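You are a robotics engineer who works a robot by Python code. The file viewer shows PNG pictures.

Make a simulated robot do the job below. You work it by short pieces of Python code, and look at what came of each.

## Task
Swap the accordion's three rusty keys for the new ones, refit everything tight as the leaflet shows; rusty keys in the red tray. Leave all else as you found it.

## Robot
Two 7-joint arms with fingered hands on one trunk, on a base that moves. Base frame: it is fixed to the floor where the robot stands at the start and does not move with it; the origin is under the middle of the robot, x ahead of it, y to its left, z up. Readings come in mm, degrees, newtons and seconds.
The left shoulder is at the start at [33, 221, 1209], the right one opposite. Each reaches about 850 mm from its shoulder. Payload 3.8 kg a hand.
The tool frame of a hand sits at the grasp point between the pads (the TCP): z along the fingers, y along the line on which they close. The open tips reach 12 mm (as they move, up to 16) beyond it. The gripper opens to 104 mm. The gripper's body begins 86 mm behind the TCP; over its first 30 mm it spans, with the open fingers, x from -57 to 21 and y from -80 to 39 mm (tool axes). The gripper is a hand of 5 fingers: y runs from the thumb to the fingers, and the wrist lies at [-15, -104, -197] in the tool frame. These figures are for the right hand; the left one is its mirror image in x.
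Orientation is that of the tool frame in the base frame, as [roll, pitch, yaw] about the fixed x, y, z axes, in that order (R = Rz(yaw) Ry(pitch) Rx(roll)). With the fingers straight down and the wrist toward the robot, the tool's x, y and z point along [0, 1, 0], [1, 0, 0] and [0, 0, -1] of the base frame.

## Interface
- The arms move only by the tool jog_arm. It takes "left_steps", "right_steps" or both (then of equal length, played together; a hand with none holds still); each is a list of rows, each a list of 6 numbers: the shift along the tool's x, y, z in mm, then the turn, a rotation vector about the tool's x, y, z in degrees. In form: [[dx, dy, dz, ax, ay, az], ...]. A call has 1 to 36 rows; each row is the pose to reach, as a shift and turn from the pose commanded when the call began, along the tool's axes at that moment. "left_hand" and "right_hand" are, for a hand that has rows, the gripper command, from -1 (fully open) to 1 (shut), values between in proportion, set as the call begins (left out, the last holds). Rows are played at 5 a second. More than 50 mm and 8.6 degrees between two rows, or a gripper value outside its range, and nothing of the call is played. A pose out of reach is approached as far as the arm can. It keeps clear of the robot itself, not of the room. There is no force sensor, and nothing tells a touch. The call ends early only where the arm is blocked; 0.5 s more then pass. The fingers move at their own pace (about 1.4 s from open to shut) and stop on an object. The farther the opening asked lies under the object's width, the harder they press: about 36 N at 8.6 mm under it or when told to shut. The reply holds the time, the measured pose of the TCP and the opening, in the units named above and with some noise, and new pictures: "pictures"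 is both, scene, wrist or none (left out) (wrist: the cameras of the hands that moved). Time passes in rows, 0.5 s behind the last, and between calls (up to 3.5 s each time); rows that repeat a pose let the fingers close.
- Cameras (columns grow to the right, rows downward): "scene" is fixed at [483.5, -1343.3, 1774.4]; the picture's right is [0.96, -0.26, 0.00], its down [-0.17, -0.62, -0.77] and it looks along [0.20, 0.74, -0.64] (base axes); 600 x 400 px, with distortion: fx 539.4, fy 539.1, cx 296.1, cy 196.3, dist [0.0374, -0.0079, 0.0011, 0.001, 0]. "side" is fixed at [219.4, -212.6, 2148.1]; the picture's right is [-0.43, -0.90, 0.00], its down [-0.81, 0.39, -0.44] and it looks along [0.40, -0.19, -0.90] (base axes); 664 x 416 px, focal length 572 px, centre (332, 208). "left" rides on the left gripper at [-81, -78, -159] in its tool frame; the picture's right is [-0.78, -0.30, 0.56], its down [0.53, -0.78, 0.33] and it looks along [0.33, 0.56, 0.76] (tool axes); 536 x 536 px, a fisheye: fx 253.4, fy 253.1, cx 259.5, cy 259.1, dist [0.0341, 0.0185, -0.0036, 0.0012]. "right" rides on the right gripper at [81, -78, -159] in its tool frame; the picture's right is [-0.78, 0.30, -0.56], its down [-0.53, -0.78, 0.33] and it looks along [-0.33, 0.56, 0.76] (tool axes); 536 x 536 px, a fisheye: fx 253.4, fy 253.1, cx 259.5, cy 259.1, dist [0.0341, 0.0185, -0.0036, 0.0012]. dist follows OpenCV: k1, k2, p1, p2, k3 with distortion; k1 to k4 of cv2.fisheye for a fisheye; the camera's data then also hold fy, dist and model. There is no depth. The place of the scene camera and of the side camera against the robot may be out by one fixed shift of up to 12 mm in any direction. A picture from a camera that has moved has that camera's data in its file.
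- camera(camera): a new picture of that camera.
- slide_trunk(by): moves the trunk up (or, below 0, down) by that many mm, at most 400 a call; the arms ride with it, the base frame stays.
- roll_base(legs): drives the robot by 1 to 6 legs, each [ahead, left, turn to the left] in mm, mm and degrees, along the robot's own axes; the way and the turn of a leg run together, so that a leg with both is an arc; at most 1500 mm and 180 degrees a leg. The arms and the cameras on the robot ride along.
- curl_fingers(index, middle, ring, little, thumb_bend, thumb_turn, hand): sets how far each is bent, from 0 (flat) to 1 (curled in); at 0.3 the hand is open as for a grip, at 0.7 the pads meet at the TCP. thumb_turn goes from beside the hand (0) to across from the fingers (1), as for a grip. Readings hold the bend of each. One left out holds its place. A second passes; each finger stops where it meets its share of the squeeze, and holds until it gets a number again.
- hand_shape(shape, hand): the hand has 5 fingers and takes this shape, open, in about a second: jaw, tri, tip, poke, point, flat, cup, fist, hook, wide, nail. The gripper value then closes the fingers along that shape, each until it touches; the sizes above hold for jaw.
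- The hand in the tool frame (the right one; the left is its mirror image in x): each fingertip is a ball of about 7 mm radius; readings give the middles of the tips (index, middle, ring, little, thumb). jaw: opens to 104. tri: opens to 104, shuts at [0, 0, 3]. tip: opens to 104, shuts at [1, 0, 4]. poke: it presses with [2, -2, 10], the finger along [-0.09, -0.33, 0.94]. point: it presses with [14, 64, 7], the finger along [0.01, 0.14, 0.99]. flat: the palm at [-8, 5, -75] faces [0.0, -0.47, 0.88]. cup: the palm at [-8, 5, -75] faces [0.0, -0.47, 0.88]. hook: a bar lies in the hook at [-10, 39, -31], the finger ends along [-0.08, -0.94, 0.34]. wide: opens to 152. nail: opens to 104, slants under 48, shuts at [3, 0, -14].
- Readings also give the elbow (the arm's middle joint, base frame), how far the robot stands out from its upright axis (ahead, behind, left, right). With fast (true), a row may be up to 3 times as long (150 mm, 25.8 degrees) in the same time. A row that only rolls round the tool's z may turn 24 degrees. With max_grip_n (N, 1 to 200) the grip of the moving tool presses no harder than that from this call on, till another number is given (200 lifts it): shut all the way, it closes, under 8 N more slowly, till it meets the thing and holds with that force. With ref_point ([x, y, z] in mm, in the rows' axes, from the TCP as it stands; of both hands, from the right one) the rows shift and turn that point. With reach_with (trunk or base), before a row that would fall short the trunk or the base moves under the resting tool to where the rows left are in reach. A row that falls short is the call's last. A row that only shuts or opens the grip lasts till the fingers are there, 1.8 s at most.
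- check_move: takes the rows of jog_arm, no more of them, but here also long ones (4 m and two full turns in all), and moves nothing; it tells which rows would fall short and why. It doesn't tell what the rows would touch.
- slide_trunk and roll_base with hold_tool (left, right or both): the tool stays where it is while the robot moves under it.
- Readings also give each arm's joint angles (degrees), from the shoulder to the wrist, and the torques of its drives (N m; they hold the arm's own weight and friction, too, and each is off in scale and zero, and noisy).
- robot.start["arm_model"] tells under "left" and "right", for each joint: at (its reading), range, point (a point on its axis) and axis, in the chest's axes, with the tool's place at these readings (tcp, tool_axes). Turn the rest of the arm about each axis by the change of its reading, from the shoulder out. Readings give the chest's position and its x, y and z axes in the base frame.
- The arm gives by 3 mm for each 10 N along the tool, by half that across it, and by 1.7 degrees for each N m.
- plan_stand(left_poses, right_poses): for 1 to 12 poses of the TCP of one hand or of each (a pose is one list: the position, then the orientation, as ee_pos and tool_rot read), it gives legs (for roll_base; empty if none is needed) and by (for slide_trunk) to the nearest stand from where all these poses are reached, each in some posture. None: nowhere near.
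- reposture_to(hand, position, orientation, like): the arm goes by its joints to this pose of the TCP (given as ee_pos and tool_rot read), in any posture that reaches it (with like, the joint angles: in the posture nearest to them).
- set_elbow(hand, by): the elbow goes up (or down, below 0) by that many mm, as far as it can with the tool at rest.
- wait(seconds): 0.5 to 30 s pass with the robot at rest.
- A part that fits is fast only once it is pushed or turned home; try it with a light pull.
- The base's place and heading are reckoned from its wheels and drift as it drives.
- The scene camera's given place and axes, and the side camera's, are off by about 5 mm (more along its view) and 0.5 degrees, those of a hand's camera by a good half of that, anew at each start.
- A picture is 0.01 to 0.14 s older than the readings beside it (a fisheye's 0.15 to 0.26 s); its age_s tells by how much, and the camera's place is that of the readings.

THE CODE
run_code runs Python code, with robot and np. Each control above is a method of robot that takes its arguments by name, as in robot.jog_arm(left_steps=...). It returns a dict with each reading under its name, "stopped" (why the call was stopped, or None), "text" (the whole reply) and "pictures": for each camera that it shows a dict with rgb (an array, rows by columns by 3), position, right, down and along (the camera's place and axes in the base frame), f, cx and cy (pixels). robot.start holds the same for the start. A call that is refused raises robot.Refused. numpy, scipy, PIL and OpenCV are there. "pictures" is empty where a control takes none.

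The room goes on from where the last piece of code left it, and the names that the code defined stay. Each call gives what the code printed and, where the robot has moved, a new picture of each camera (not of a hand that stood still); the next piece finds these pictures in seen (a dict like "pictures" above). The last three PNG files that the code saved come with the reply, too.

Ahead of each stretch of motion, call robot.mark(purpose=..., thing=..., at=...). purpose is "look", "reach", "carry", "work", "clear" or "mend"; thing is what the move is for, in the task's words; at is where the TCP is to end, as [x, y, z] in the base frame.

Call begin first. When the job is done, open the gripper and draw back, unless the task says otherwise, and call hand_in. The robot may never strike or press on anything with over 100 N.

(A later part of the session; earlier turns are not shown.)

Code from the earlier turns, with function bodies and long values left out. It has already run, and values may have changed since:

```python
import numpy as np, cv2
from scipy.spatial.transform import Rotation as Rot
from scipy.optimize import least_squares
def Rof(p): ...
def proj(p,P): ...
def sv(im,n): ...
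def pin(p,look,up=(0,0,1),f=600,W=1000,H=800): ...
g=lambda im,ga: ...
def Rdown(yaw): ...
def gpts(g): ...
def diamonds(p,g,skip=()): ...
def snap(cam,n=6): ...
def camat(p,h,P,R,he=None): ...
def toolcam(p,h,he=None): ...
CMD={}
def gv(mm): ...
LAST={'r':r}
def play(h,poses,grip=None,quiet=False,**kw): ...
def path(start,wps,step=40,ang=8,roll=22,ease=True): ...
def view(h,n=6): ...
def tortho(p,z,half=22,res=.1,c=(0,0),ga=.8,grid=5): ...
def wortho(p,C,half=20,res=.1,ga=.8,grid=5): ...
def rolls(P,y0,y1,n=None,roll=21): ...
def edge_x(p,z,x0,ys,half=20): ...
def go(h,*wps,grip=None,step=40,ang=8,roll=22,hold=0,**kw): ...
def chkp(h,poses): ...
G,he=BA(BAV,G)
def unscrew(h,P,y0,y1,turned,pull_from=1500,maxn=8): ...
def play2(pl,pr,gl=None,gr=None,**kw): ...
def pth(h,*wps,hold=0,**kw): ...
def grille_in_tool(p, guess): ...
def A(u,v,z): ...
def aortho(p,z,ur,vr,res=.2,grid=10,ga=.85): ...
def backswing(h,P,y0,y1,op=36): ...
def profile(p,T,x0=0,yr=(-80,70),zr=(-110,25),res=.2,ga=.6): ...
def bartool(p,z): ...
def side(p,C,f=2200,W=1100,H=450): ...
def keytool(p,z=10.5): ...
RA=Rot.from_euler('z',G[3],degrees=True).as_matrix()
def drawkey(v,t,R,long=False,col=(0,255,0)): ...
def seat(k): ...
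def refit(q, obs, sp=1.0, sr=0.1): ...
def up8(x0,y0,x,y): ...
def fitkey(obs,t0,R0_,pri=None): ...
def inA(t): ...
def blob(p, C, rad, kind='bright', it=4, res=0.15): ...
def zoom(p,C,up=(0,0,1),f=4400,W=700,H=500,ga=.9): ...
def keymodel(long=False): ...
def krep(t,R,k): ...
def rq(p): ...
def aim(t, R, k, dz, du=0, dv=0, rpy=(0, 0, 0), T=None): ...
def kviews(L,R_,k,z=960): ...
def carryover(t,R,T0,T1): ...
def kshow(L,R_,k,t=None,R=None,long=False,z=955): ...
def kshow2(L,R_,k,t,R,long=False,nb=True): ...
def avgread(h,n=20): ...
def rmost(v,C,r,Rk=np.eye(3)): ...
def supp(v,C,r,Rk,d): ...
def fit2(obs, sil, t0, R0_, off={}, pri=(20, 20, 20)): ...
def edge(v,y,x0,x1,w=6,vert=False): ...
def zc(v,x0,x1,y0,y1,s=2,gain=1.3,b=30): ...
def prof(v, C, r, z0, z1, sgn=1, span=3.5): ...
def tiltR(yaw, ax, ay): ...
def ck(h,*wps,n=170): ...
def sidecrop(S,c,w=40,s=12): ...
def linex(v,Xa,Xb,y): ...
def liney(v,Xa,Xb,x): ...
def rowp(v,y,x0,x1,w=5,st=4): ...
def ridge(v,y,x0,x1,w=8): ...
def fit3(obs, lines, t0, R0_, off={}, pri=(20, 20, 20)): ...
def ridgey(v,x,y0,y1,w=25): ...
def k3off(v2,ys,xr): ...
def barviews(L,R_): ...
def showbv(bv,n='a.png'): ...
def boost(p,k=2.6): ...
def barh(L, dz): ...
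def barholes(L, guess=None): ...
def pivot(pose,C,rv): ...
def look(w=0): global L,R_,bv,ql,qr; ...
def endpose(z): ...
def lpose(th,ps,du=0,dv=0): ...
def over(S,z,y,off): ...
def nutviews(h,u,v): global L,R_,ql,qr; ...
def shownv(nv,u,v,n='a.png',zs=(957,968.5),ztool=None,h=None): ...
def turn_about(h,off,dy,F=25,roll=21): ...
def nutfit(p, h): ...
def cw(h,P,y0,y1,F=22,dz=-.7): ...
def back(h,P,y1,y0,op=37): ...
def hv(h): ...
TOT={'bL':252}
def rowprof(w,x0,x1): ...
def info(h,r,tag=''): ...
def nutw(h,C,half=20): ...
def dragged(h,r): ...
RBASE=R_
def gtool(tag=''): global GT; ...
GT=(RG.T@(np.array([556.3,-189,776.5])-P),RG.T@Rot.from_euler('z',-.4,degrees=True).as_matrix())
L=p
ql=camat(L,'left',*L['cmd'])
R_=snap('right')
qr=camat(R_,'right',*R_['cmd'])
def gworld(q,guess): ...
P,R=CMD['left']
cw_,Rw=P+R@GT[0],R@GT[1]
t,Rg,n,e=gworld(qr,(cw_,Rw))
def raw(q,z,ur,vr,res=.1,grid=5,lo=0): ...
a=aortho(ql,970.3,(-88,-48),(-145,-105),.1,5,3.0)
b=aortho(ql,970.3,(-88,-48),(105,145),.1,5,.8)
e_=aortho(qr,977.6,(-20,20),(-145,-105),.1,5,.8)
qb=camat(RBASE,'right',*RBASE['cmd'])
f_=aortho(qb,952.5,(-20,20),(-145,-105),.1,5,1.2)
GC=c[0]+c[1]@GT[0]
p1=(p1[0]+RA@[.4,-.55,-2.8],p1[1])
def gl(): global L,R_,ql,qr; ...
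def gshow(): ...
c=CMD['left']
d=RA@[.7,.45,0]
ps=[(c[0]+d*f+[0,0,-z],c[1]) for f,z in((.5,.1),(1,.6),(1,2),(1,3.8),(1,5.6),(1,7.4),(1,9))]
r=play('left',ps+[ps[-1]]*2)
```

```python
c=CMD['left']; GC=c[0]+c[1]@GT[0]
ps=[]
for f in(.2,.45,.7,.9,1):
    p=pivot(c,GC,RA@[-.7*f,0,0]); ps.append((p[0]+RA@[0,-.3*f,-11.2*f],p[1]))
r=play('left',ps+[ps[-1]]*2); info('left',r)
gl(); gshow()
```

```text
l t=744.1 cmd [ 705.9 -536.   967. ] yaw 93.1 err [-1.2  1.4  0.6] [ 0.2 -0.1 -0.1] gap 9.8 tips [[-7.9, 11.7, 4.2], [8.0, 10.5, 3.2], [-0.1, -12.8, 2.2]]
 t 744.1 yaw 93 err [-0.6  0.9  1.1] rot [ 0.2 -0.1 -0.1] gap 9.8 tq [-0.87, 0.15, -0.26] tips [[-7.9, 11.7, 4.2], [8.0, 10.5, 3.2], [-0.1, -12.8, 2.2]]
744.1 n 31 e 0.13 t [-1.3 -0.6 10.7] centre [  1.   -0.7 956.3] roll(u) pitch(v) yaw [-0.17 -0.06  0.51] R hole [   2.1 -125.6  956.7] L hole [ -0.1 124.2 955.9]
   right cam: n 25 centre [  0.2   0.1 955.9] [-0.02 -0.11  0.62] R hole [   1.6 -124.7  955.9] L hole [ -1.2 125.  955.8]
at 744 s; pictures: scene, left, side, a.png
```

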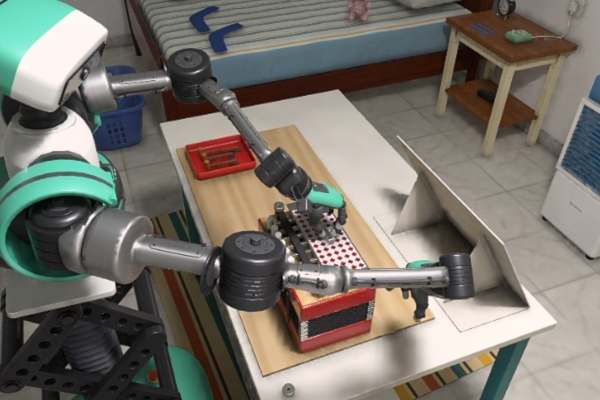

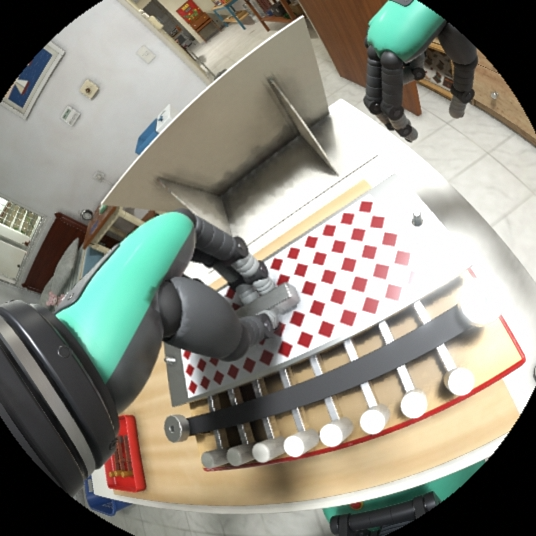

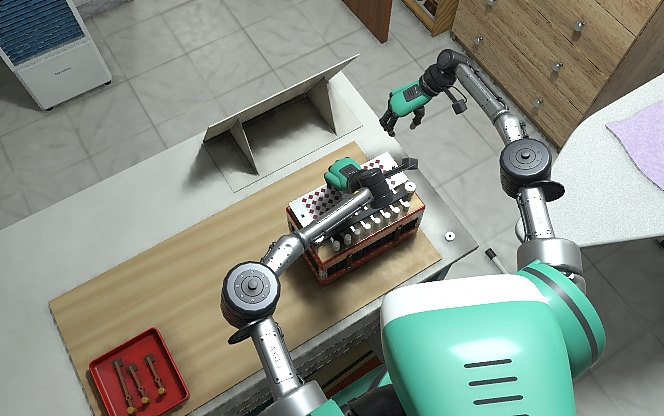

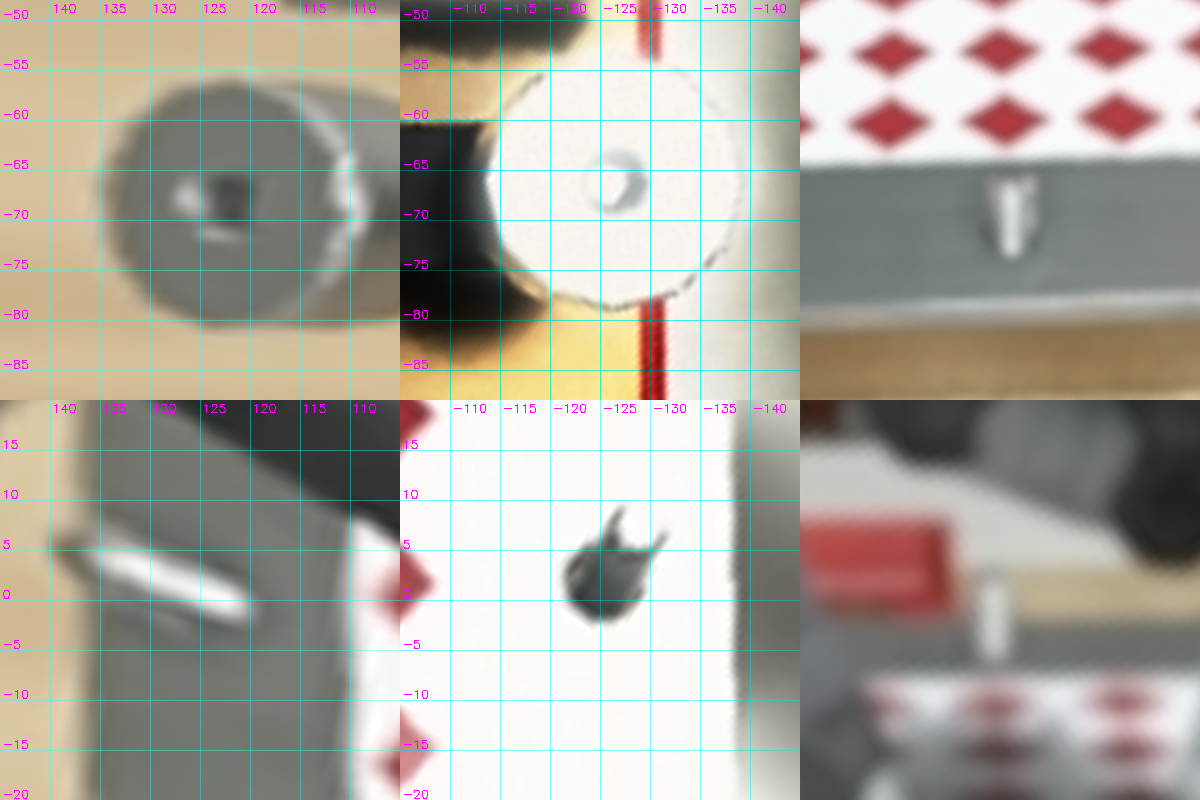

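```python
robot.mark(purpose='clear',thing='grille',at=(CMD['left'][0]+[0,0,30]).round(1).tolist())
c=CMD['left']
r=play('left',[c,(c[0]+[0,0,2],c[1]),(c[0]+[0,0,14],c[1]),(c[0]+[0,8,32],Rdown(91))],grip=gv(40),quiet=True)
robot.mark(purpose='reach',thing='left grille nut',at=[697.1,-251.9,783.2])
r=go('left',((704,-440,1012),85),((700,-320,990),72),((697.5,-260,900),62),((697.1,-251.9,808),60),hold=2)
L=view('left'); ql=camat(L,'left',*L['cmd'])
sv(wortho(ql,(697.1,-251.9,786),25),'a.png')
R_=snap('right'); R_['cmd']=CMD['right']; R_['h']='right'; qr=camat(R_,'right',*R_['cmd'])
sv(g(pin(qr,A(-20,0,955),f=1000,W=900,H=800)['rgb'],.8),'b.png')
```

```text
l t=749.7 cmd [ 697.1 -251.9  808. ] yaw 60.0 err [ 0.2  0.4 -0.3] [ 0.  -0.1  0.1] gap 39.8 tips [[-8.5, 27.5, 4.6], [9.2, 27.6, 4.3], [-0.5, -27.6, 2.9]]
at 750 s; pictures: scene, left, side, a.png, b.png
```

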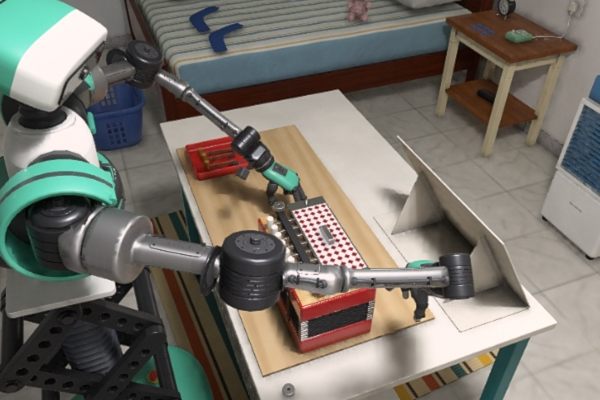

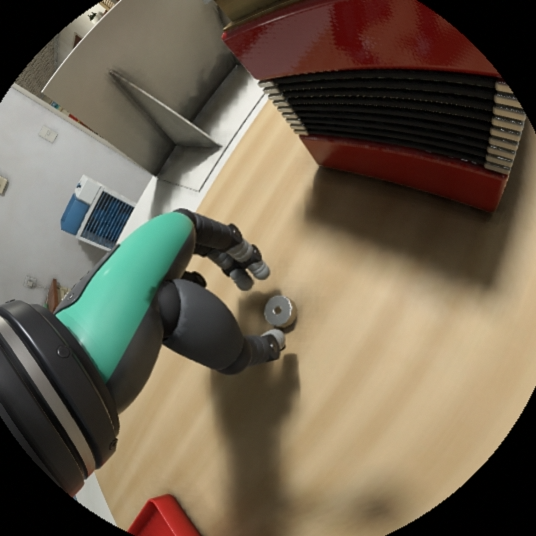

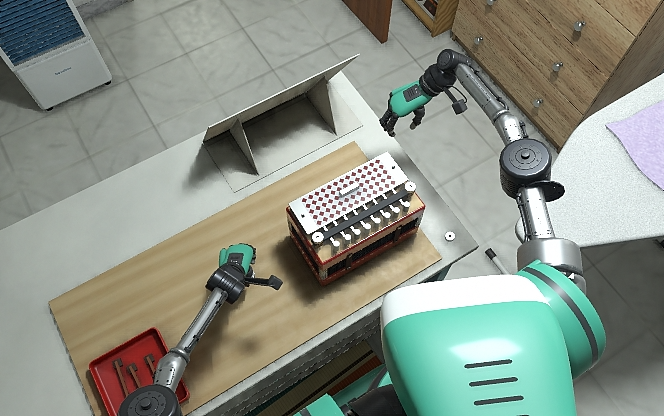

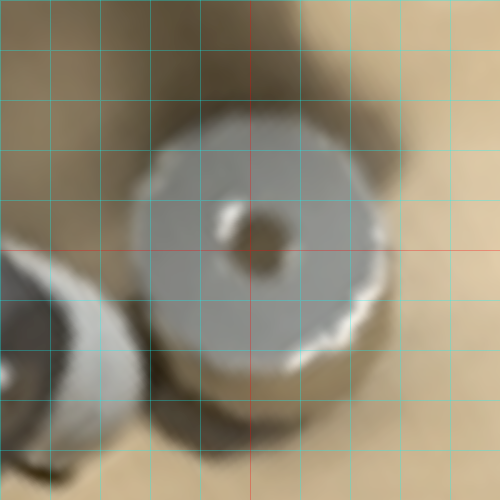

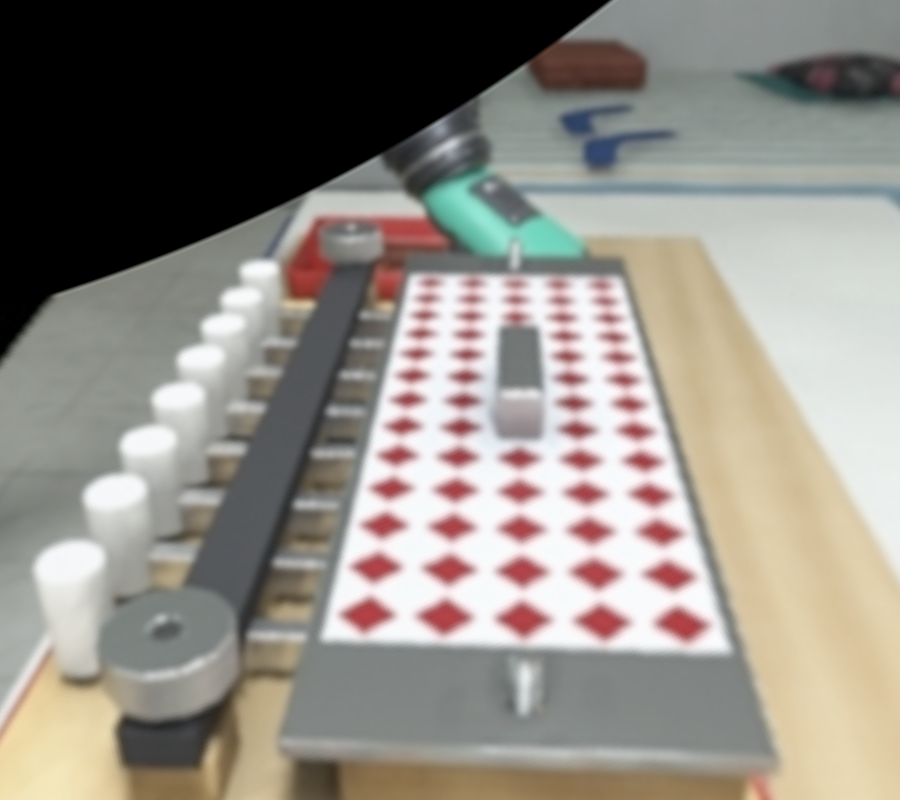

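```python
P=np.array([697.7,-252.6,782.9])
r=go('left',((697.6,-252.5,794),60),(P,60,6))
r=play('left',[CMD['left']]*3,grip=1,max_grip_n=20)
SL=np.array([700.3,-411.8,0])
robot.mark(purpose='carry',thing='left grille nut',at=[700.3,-411.8,972])
r=go('left',(P+[0,0,14],60,8))
L=view('left'); i0=tortho(L,-3)
def holefit(p,z=-3,c=(0,0)):
    q=toolcam(p,p['h']); uv,C=blob(q,(c[0],c[1],z),3.2,'dark'); return C
OFF=holefit(L); print(OFF); OFF[2]=0
if r['left_finger_gap']>11 and np.linalg.norm(OFF)<4:
    r=go('left',((698,-262,900),85),((699,-320,1000),122),((700,-398,1003),168),(over(SL,990,184,OFF),184),(over(SL,982,184,OFF),184,5),hold=2)
    nv=nutviews('left',0,124.9); shownv(nv,-.6,124.4); sv(np.hstack([i0,tortho(L,-3)]),'b.png')
    a=aortho(ql,956.7,(-85,25),(85,150),.12,5); b=aortho(ql,985,(-85,25),(85,150),.12,5); sv(np.hstack([a,b]),'c.png')
else: sv(i0,'b.png')
```

```text
l t=750.8 cmd [ 697.7 -252.6  782.9] yaw 60.0 err [-0.3  0.3  0.3] [ 0.  -0.1  0.1] gap 39.8 tips [[-8.5, 27.5, 4.6], [9.2, 27.6, 4.3], [-0.5, -27.6, 2.9]]
l t=752.5 cmd [ 697.7 -252.6  782.9] yaw 60.0 err [-0.4  0.2  0.3] [ 0.  -0.1  0.1] gap 15.4 tips [[-9.6, 14.6, 4.5], [8.5, 14.5, 4.3], [-1.4, -16.9, 3.1]]
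l t=753.4 cmd [ 697.7 -252.6  796.9] yaw 60.0 err [0.  1.1 1.1] [ 0.  -0.1  0.1] gap 15.5 tips [[-9.6, 14.6, 4.5], [8.5, 14.4, 4.3], [-1.4, -16.9, 3.1]]
[ 0.13  0.91 -3.  ]
l t=757.7 cmd [ 700.5 -412.7  982. ] yaw -176.0 err [-1.7 -0.6 -0.9] [-0.   0.2  0.1] gap 16.0 tips [[-9.6, 13.8, 3.8], [9.1, 15.4, 4.2], [-0.6, -16.9, 2.5]]
at 758 s; pictures: scene, left, side, a.png, b.png, c.png
```

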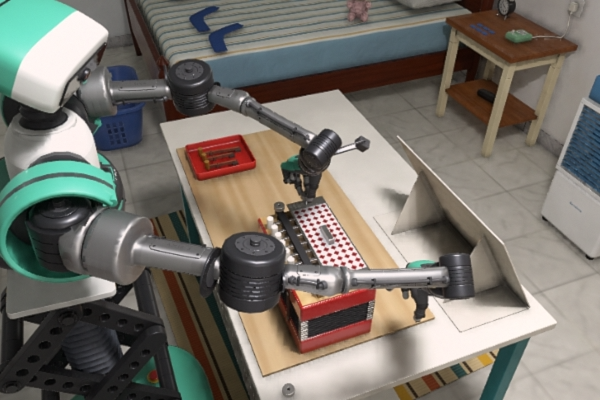

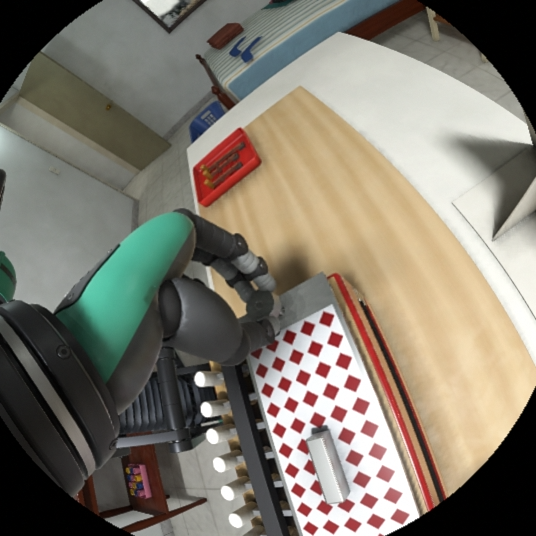

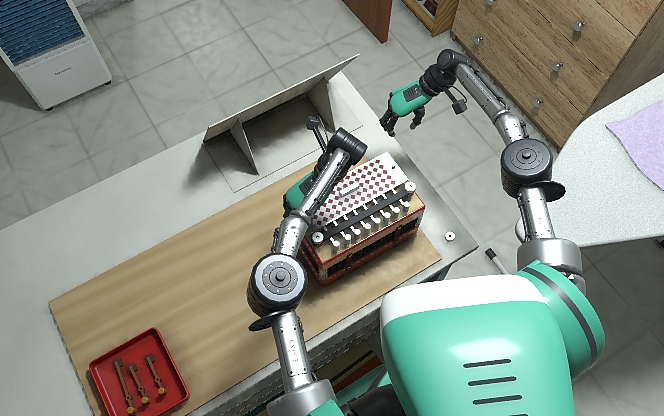

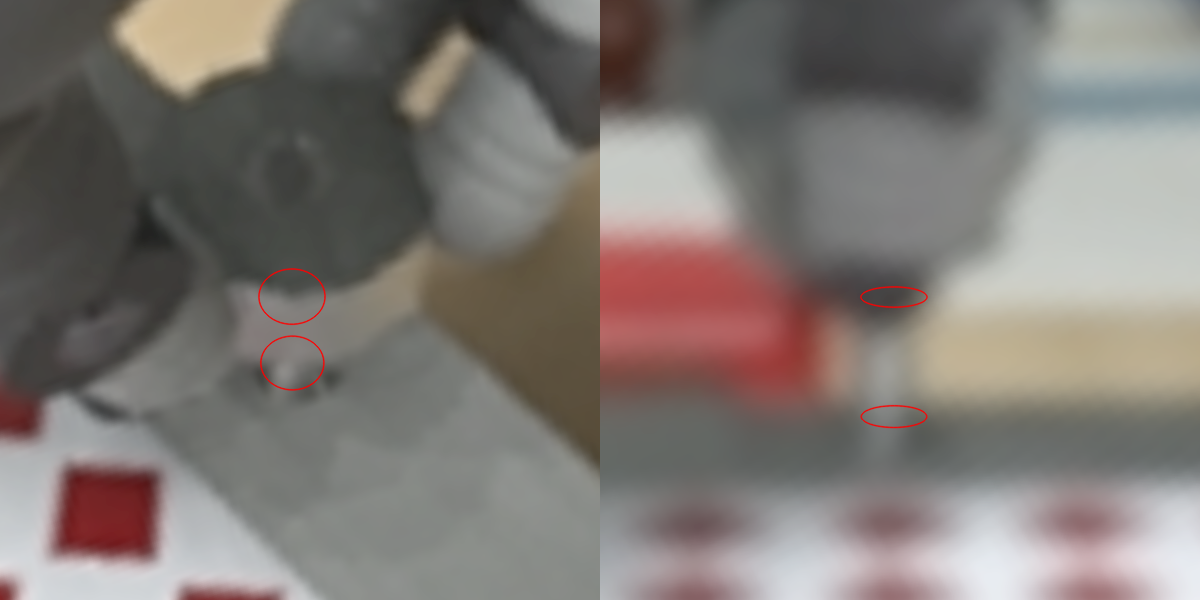

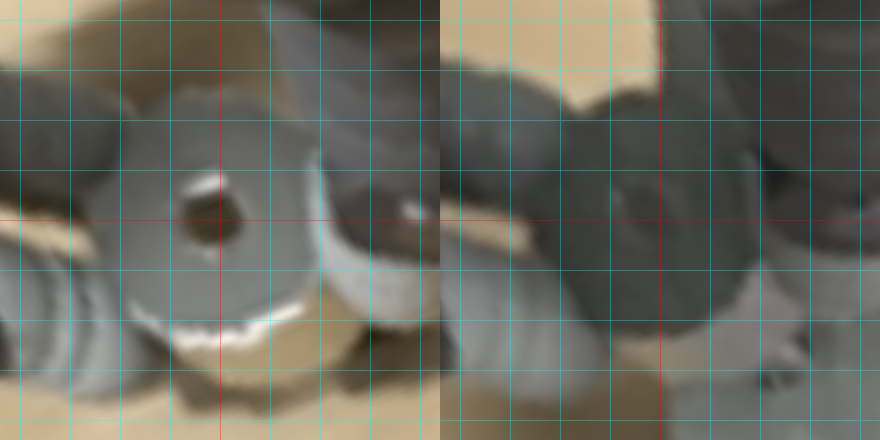

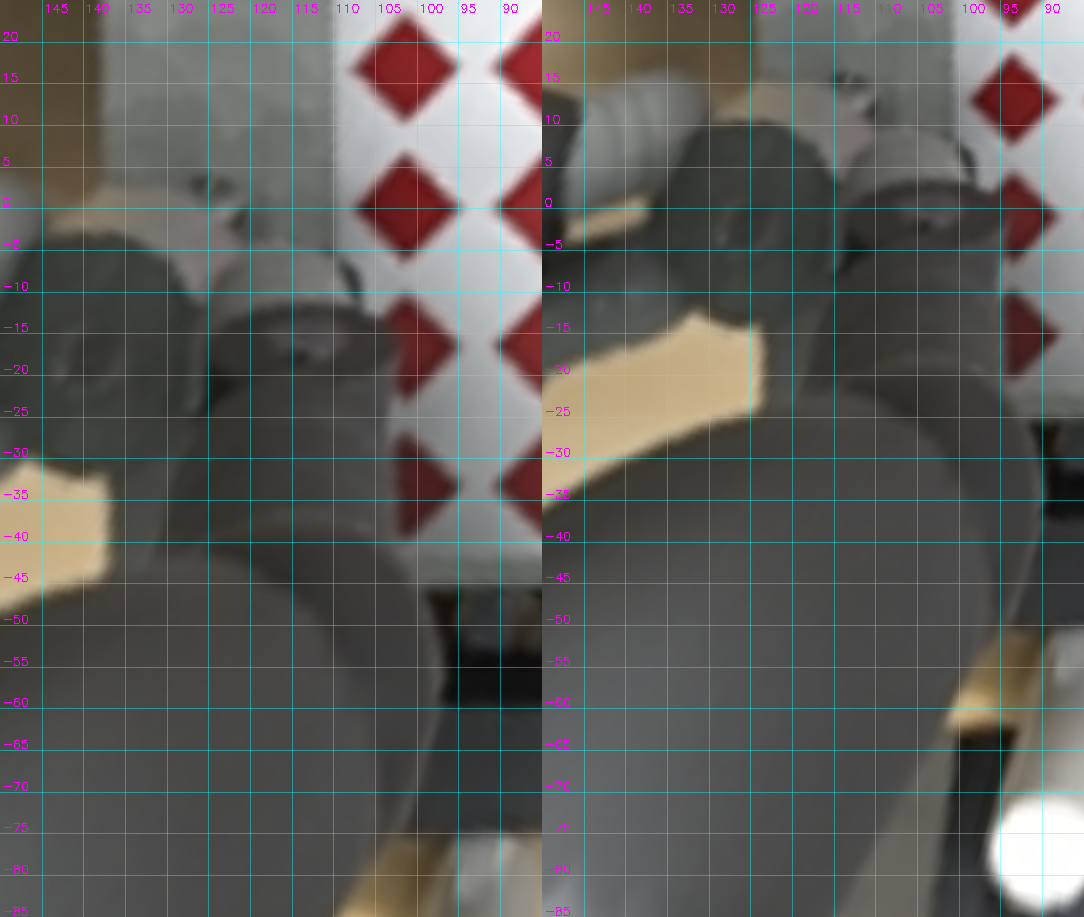

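```python
c=CMD['left']; P=c[0]+RA@[1.1,-.7,0]; L0=L
r=go('left',(P+[0,0,-1],184),(P+[0,0,-7],184,2),hold=2); info('left',r)
nv=nutviews('left',0,124.9); shownv(nv,-.6,124.4); sv(np.hstack([tortho(L0,-3,ga=.6),tortho(L,-3,ga=.6)]),'b.png')
```

```text
l t=759.2 cmd [ 701.6 -413.4  975. ] yaw -176.0 err [-1.2  0.1 -0.1] [0.1 0.2 0.1] gap 16.5 tips [[-7.5, 14.1, 4.6], [9.1, 15.4, 4.2], [-0.6, -16.9, 2.5]]
 t 759.2 yaw -176 err [-0.9  0.4 -0.4] rot [0.1 0.2 0.1] gap 16.5 tq [-0.07, -0.3, -0.29] tips [[-7.5, 14.1, 4.6], [9.1, 15.4, 4.2], [-0.6, -16.9, 2.5]]
at 759 s; pictures: scene, left, side, a.png, b.png
```

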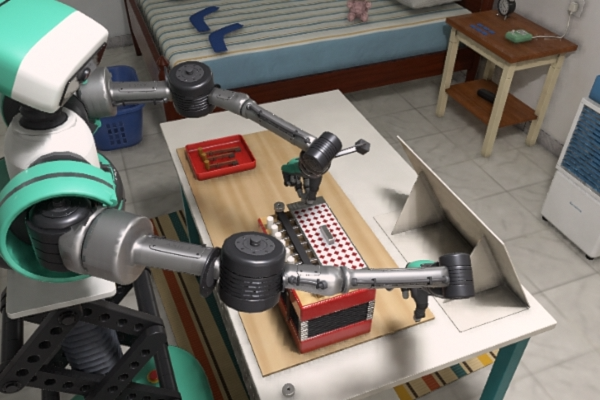

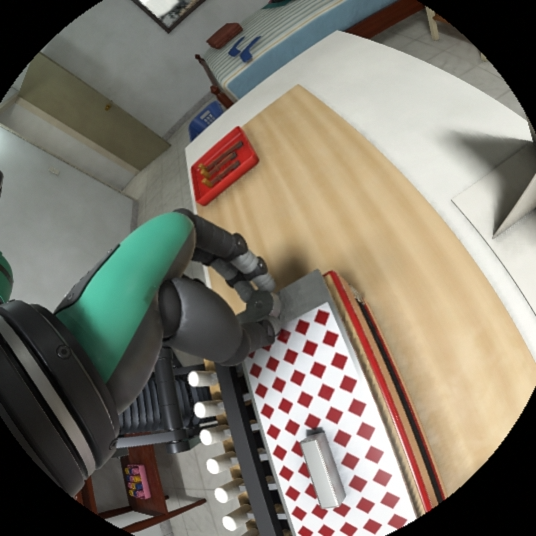

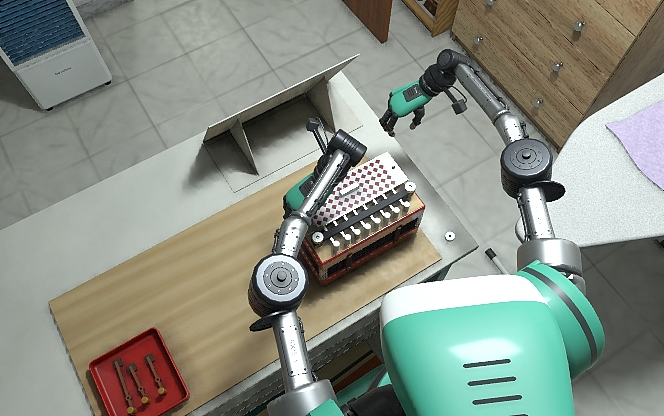

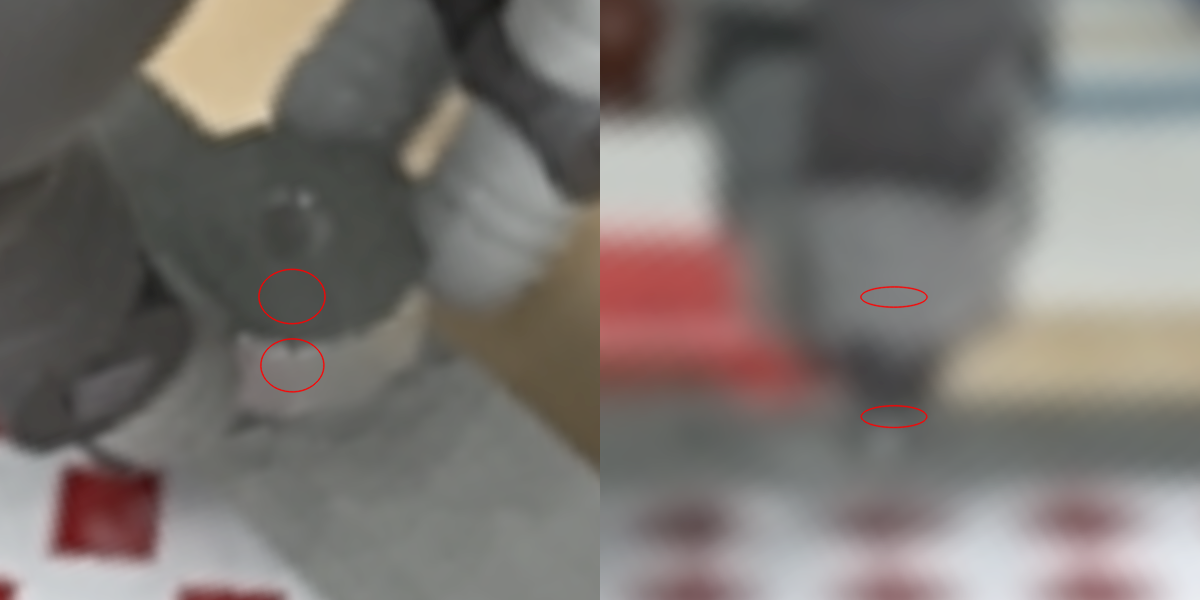

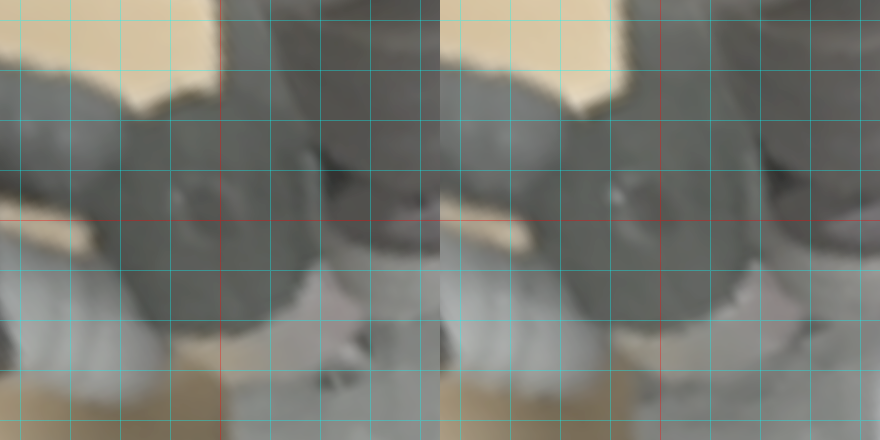

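```python
robot.mark(purpose='work',thing='left grille nut',at=[700.4,-411.8,967.8])
c=CMD['left']; P=np.r_[c[0][:2],970.4]
r=go('left',(P,184,2.5)); info('left',r)
r=turn_about('left',np.array([.9,1.3,0]),-234,F=22); info('left',r); TOT['gL']=234
NV=[nutviews('left',0,124.9)]
def drag(h,r):
    t=np.array(r[h+'_fingertips']); return max(abs(t[4,0]),abs(abs(t[0,0])-8.7),abs(abs(t[1,0])-9))
for k in range(5):
    P=np.array([700.4,-411.8,970.8-.62*k])
    r=back('left',P,-50,190)
    r=cw('left',P,190,-50,dz=-.6); info('left',r,'cw'); TOT['gL']+=240
    NV.append(nutviews('left',0,124.9))
    if r['stopped'] or drag('left',r)>3.5: break
ims=[n[1]['rgb'][100:550,100:500] for n in NV]
while len(ims)<6: ims.append(ims[0]*0)
sv(np.vstack([np.hstack(ims[:3]),np.hstack(ims[3:])]),'a.png'); print(TOT)
```

```text
l t=760.1 cmd [ 701.6 -413.4  970.4] yaw -176.0 err [-0.6 -0.1  1.2] [0.1 0.2 0.1] gap 16.9 tips [[-8.8, 13.6, 3.8], [9.1, 15.4, 4.2], [-0.6, -16.9, 2.5]]
 t 760.1 yaw -176 err [-0.5  0.4  0.3] rot [0.1 0.2 0.1] gap 16.9 tq [-0.05, 0.0, -0.3] tips [[-8.8, 13.6, 3.8], [9.1, 15.4, 4.2], [-0.6, -16.9, 2.5]]
l t=763.2 cmd [ 701.  -410.6  970.4] yaw -50.0 err [-0.6 -0.9  1.5] [-0.2  0.4 -0.1] gap 15.7 tips [[-8.2, 15.0, 4.6], [8.8, 14.1, 3.3], [-1.7, -16.5, 3.1]]
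 t 763.2 yaw -50 err [-0.4 -1.1  0.9] rot [-0.2  0.4 -0.1] gap 15.7 tq [0.78, -0.28, -0.1] tips [[-8.2, 15.0, 4.6], [8.8, 14.1, 3.3], [-1.7, -16.5, 3.1]]
cw t 771.7 yaw -50 err [ 0.2 -0.6  0.2] rot [-0.6  0.4 -0. ] gap 15.4 tq [1.49, -1.18, 0.07] tips [[-7.8, 15.5, 3.6], [7.1, 12.5, 2.9], [0.4, -17.3, 3.1]]
cw t 780.2 yaw -50 err [-0.1 -1.   0.1] rot [-0.4  0.2 -0.3] gap 15.3 tq [1.17, -1.29, 0.09] tips [[-9.3, 14.2, 4.2], [7.3, 12.6, 2.4], [0.2, -16.5, 3.1]]
cw t 789.2 yaw -50 err [-1.1 -0.   0.7] rot [-0.6  0.4  0.2] gap 15.1 tq [1.37, -0.38, -0.17] tips [[-8.6, 13.0, 3.5], [8.9, 13.7, 3.5], [-2.6, -17.3, 3.1]]
cw t 798.2 yaw -50 err [-0.5  1.  -0.4] rot [-0.6  0.  -0. ] gap 14.5 tq [1.87, -0.52, -0.24] tips [[-9.1, 13.2, 4.1], [10.3, 14.1, 4.0], [1.1, -17.2, 3.8]]
cw t 807.2 yaw -50 err [ 0.3 -0.9  0. ] rot [-0.6 -0.  -0. ] gap 14.1 tq [1.43, -1.15, 0.03] tips [[-8.8, 15.1, 3.6], [8.9, 13.4, 3.9], [1.7, -17.0, 3.6]]
{'bL': 1547, 'bR': 1556, 'gL': 1434}
at 807 s; pictures: scene, left, side, a.png
```

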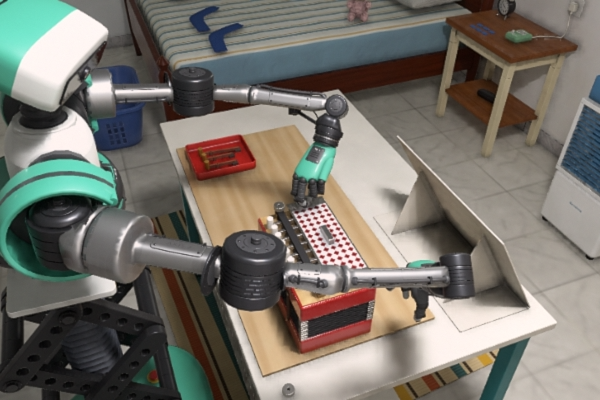

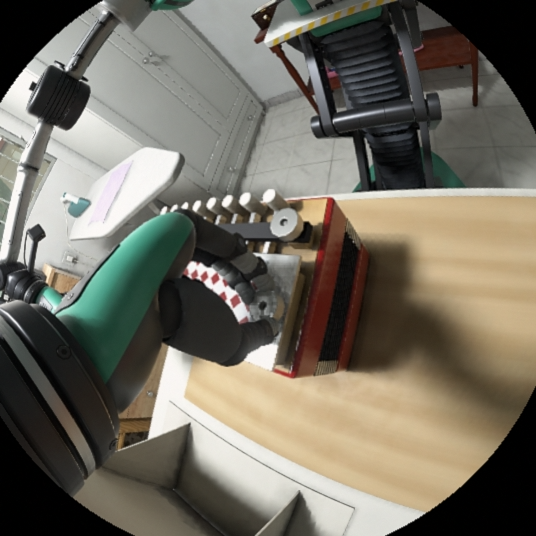

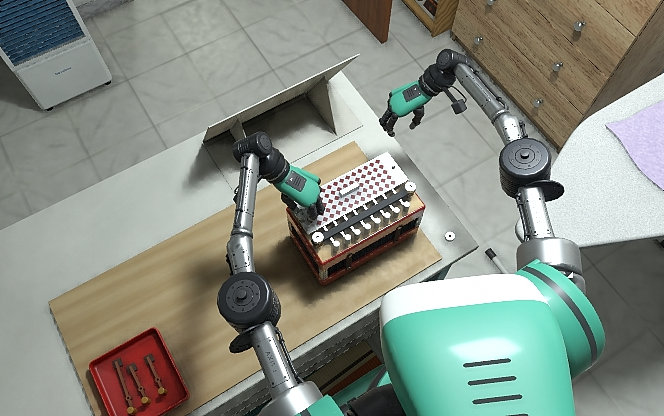

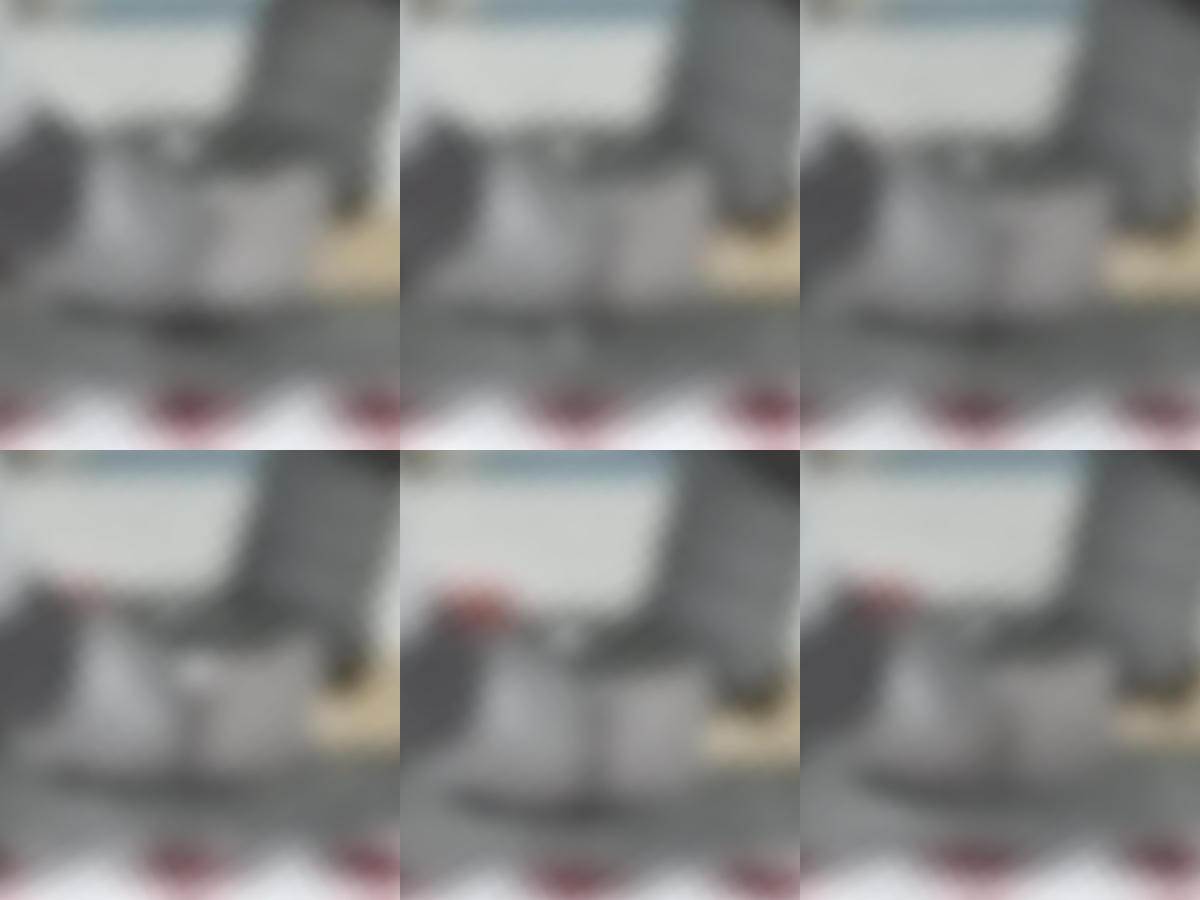

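```python
Q=np.array([700.4,-411.8,967.6]); ims=[]
r=back('left',Q,-50,120)
r=play('left',[CMD['left']]*2+rolls(Q,120,60,roll=15),grip=1,max_grip_n=33,quiet=True); info('left',r); ims.append(tortho(hv('left'),-2.7,res=.125)); TOT['gL']+=60
y=60
for y1 in (30,0,-30):
    if drag('left',r)>4.5: break
    r=play('left',rolls(Q,y,y1,roll=15),quiet=True); info('left',r); ims.append(tortho(hv('left'),-2.7,res=.125)); TOT['gL']+=y-y1; y=y1
    if r['stopped']: break
sv(np.hstack(ims),'a.png'); print(TOT)
```

```text
t 813.7 yaw 60 err [-1.   0.2  0.7] rot [-0.1 -0.1 -0.1] gap 13.2 tq [0.12, 0.64, -0.09] tips [[-7.2, 14.5, 4.1], [11.3, 12.2, 4.5], [-0.2, -16.3, 2.6]]
 t 814.8 yaw 30 err [1.6 1.7 0. ] rot [ 0.1 -0.1  0.3] gap 13.6 tq [1.41, 0.67, -0.08] tips [[-1.3, 15.4, 4.3], [10.7, 9.4, 4.1], [-2.8, -15.9, 0.9]]
{'bL': 1547, 'bR': 1556, 'gL': 1524}
at 815 s; pictures: scene, left, side, a.png
```

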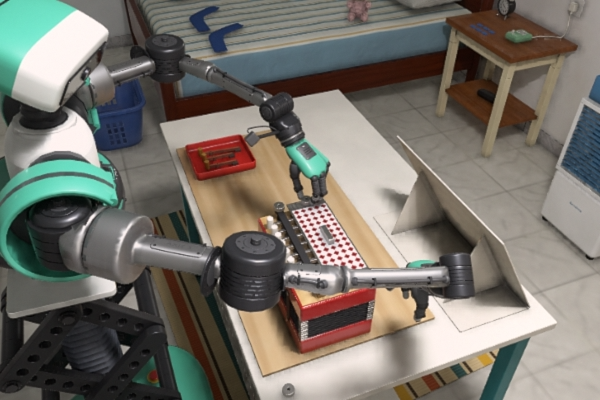

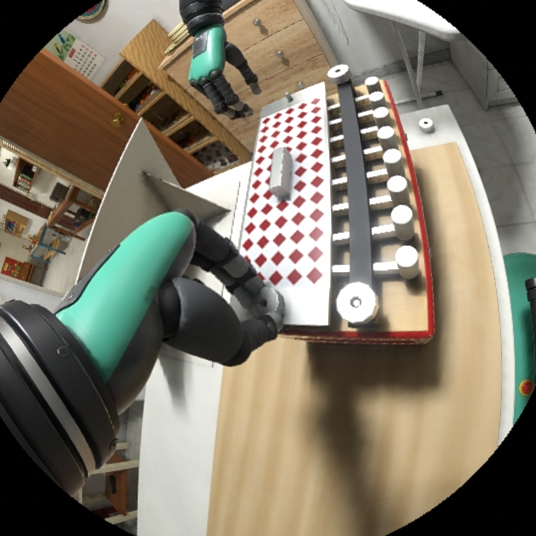

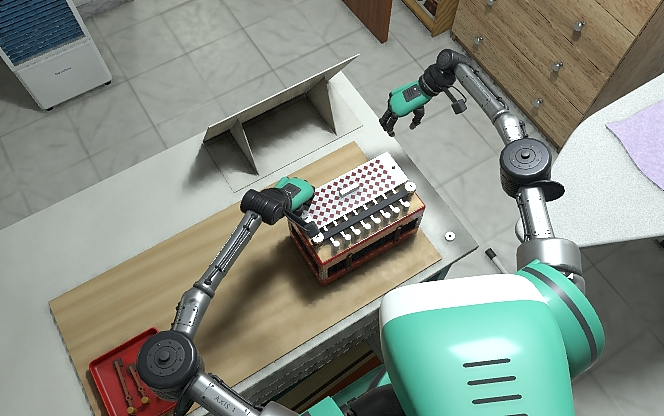

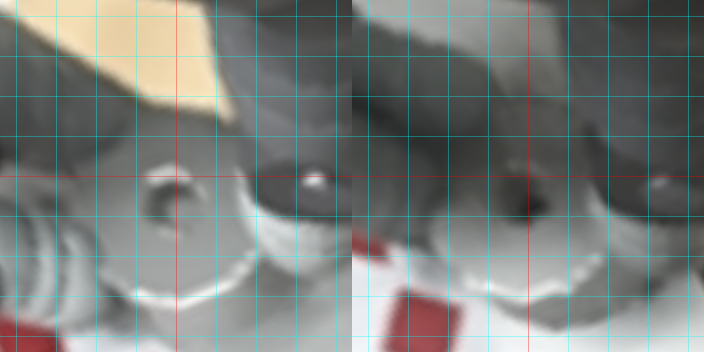

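```python
Q=np.array([699.8,-412.8,967.6]); CB=np.array([700.3,-412.8,970.3])
r=back('left',Q,30,105); r=play('left',[CMD['left']],quiet=True); info('left',r)
q0,i0=nutw('left',CB)
r=play('left',[CMD['left']]*2+rolls(Q,105,65,roll=10)+[(Q,Rdown(65))],grip=1,max_grip_n=35,quiet=True); info('left',r)
q1,i1=nutw('left',CB)
sv(np.hstack([i0,i1]),'a.png')
```

```text
t 817.9 yaw 105 err [-1.   0.5  0.3] rot [-0.1  0.2 -0.1] gap 38.6 tq [-0.56, -0.06, -0.3] tips [[-8.9, 25.2, 3.3], [8.4, 25.7, 4.0], [0.7, -26.9, 3.2]]
 t 820.9 yaw 65 err [-0.5 -8.5  3.9] rot [-0.4 -0.3 -0.6] gap 11.6 tq [-0.54, -1.86, -0.7] tips [[-2.6, 5.8, 2.0], [7.5, 12.8, 2.3], [-7.5, -5.4, -0.5]]
at 821 s; pictures: scene, left, side, a.png
```

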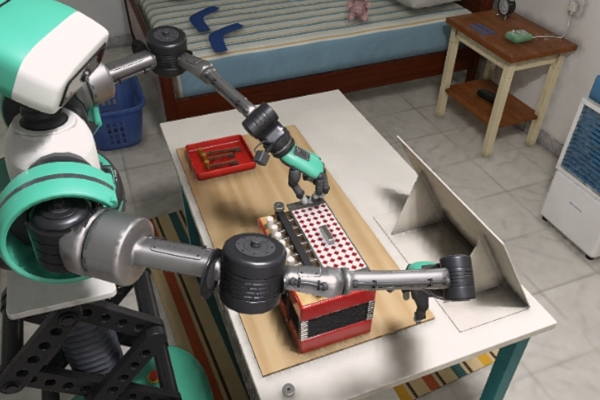

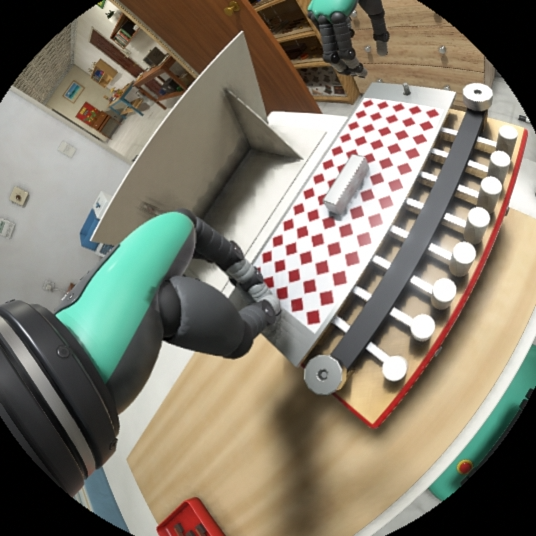

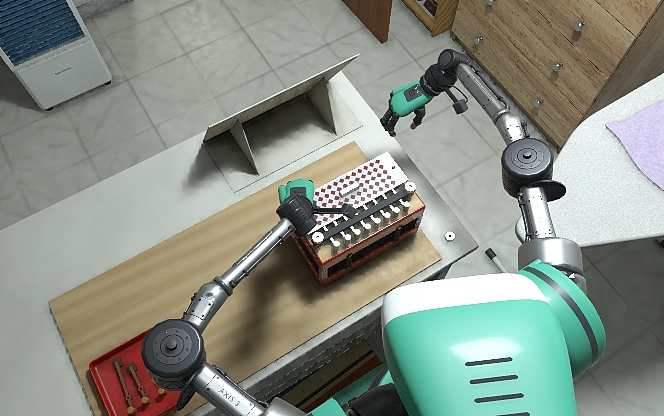

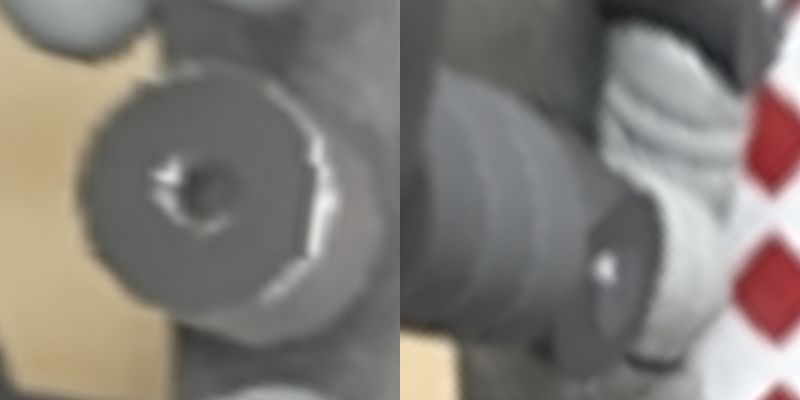

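```python
robot.mark(purpose='clear',thing='left grille nut',at=[670,-350,1015])
c=CMD['left']
r=play('left',[(c[0]+[0,-2,1.5],c[1]),(c[0]+[0,-2,3],Rdown(67)),(c[0]+[0,-1,8],Rdown(70)),(c[0]+[0,0,22],Rdown(74))]+path((c[0]+[0,0,22],Rdown(74)),[((690,-395,1005),80),((670,-350,1015),85)])+[(np.array([670.,-350,1015]),Rdown(85))]*2,grip=gv(42))
L=hv('left'); ql=camat(L,'left',*L['cmd']); R_=snap('right'); R_['cmd']=CMD['right']; R_['h']='right'; qr=camat(R_,'right',*R_['cmd'])
sv(aortho(ql,957,(-115,55),(-150,150),.25,10),'a.png')
sv(g(pin(qr,A(-34,124.9,962),f=3500,W=1100,H=500)['rgb'],.8),'b.png')
t,Rg,n,e=gworld(qr,(A(0,0,957),RA)); print('right cam: n',n,'centre',inA(t).round(1),Rot.from_matrix(RA.T@Rg).as_euler('xyz',degrees=True).round(2),'R hole',inA(t+Rg@[0,-124.9,0]).round(1),'L hole',inA(t+Rg@[0,124.9,0]).round(1))
sv(np.hstack([wortho(qr,A(1.7,-125.3,957),20),wortho(qr,A(-66.3,-125.8,970.3),20)]),'c.png')
```

```text
l t=823.0 cmd [ 670. -350. 1015.] yaw 85.0 err [ 0.  -0.1  1.5] [-0.3  0.   0.4] gap 43.2 tips [[-8.0, 27.7, 4.3], [8.9, 27.7, 3.7], [-0.5, -28.9, 3.6]]
right cam: n 25 centre [  0.7   0.  955.2] [-0.15 -0.13  0.59] R hole [   1.9 -124.9  955.5] L hole [ -0.6 124.9 954.9]
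at 823 s; pictures: scene, left, side, a.png, b.png, c.png
```

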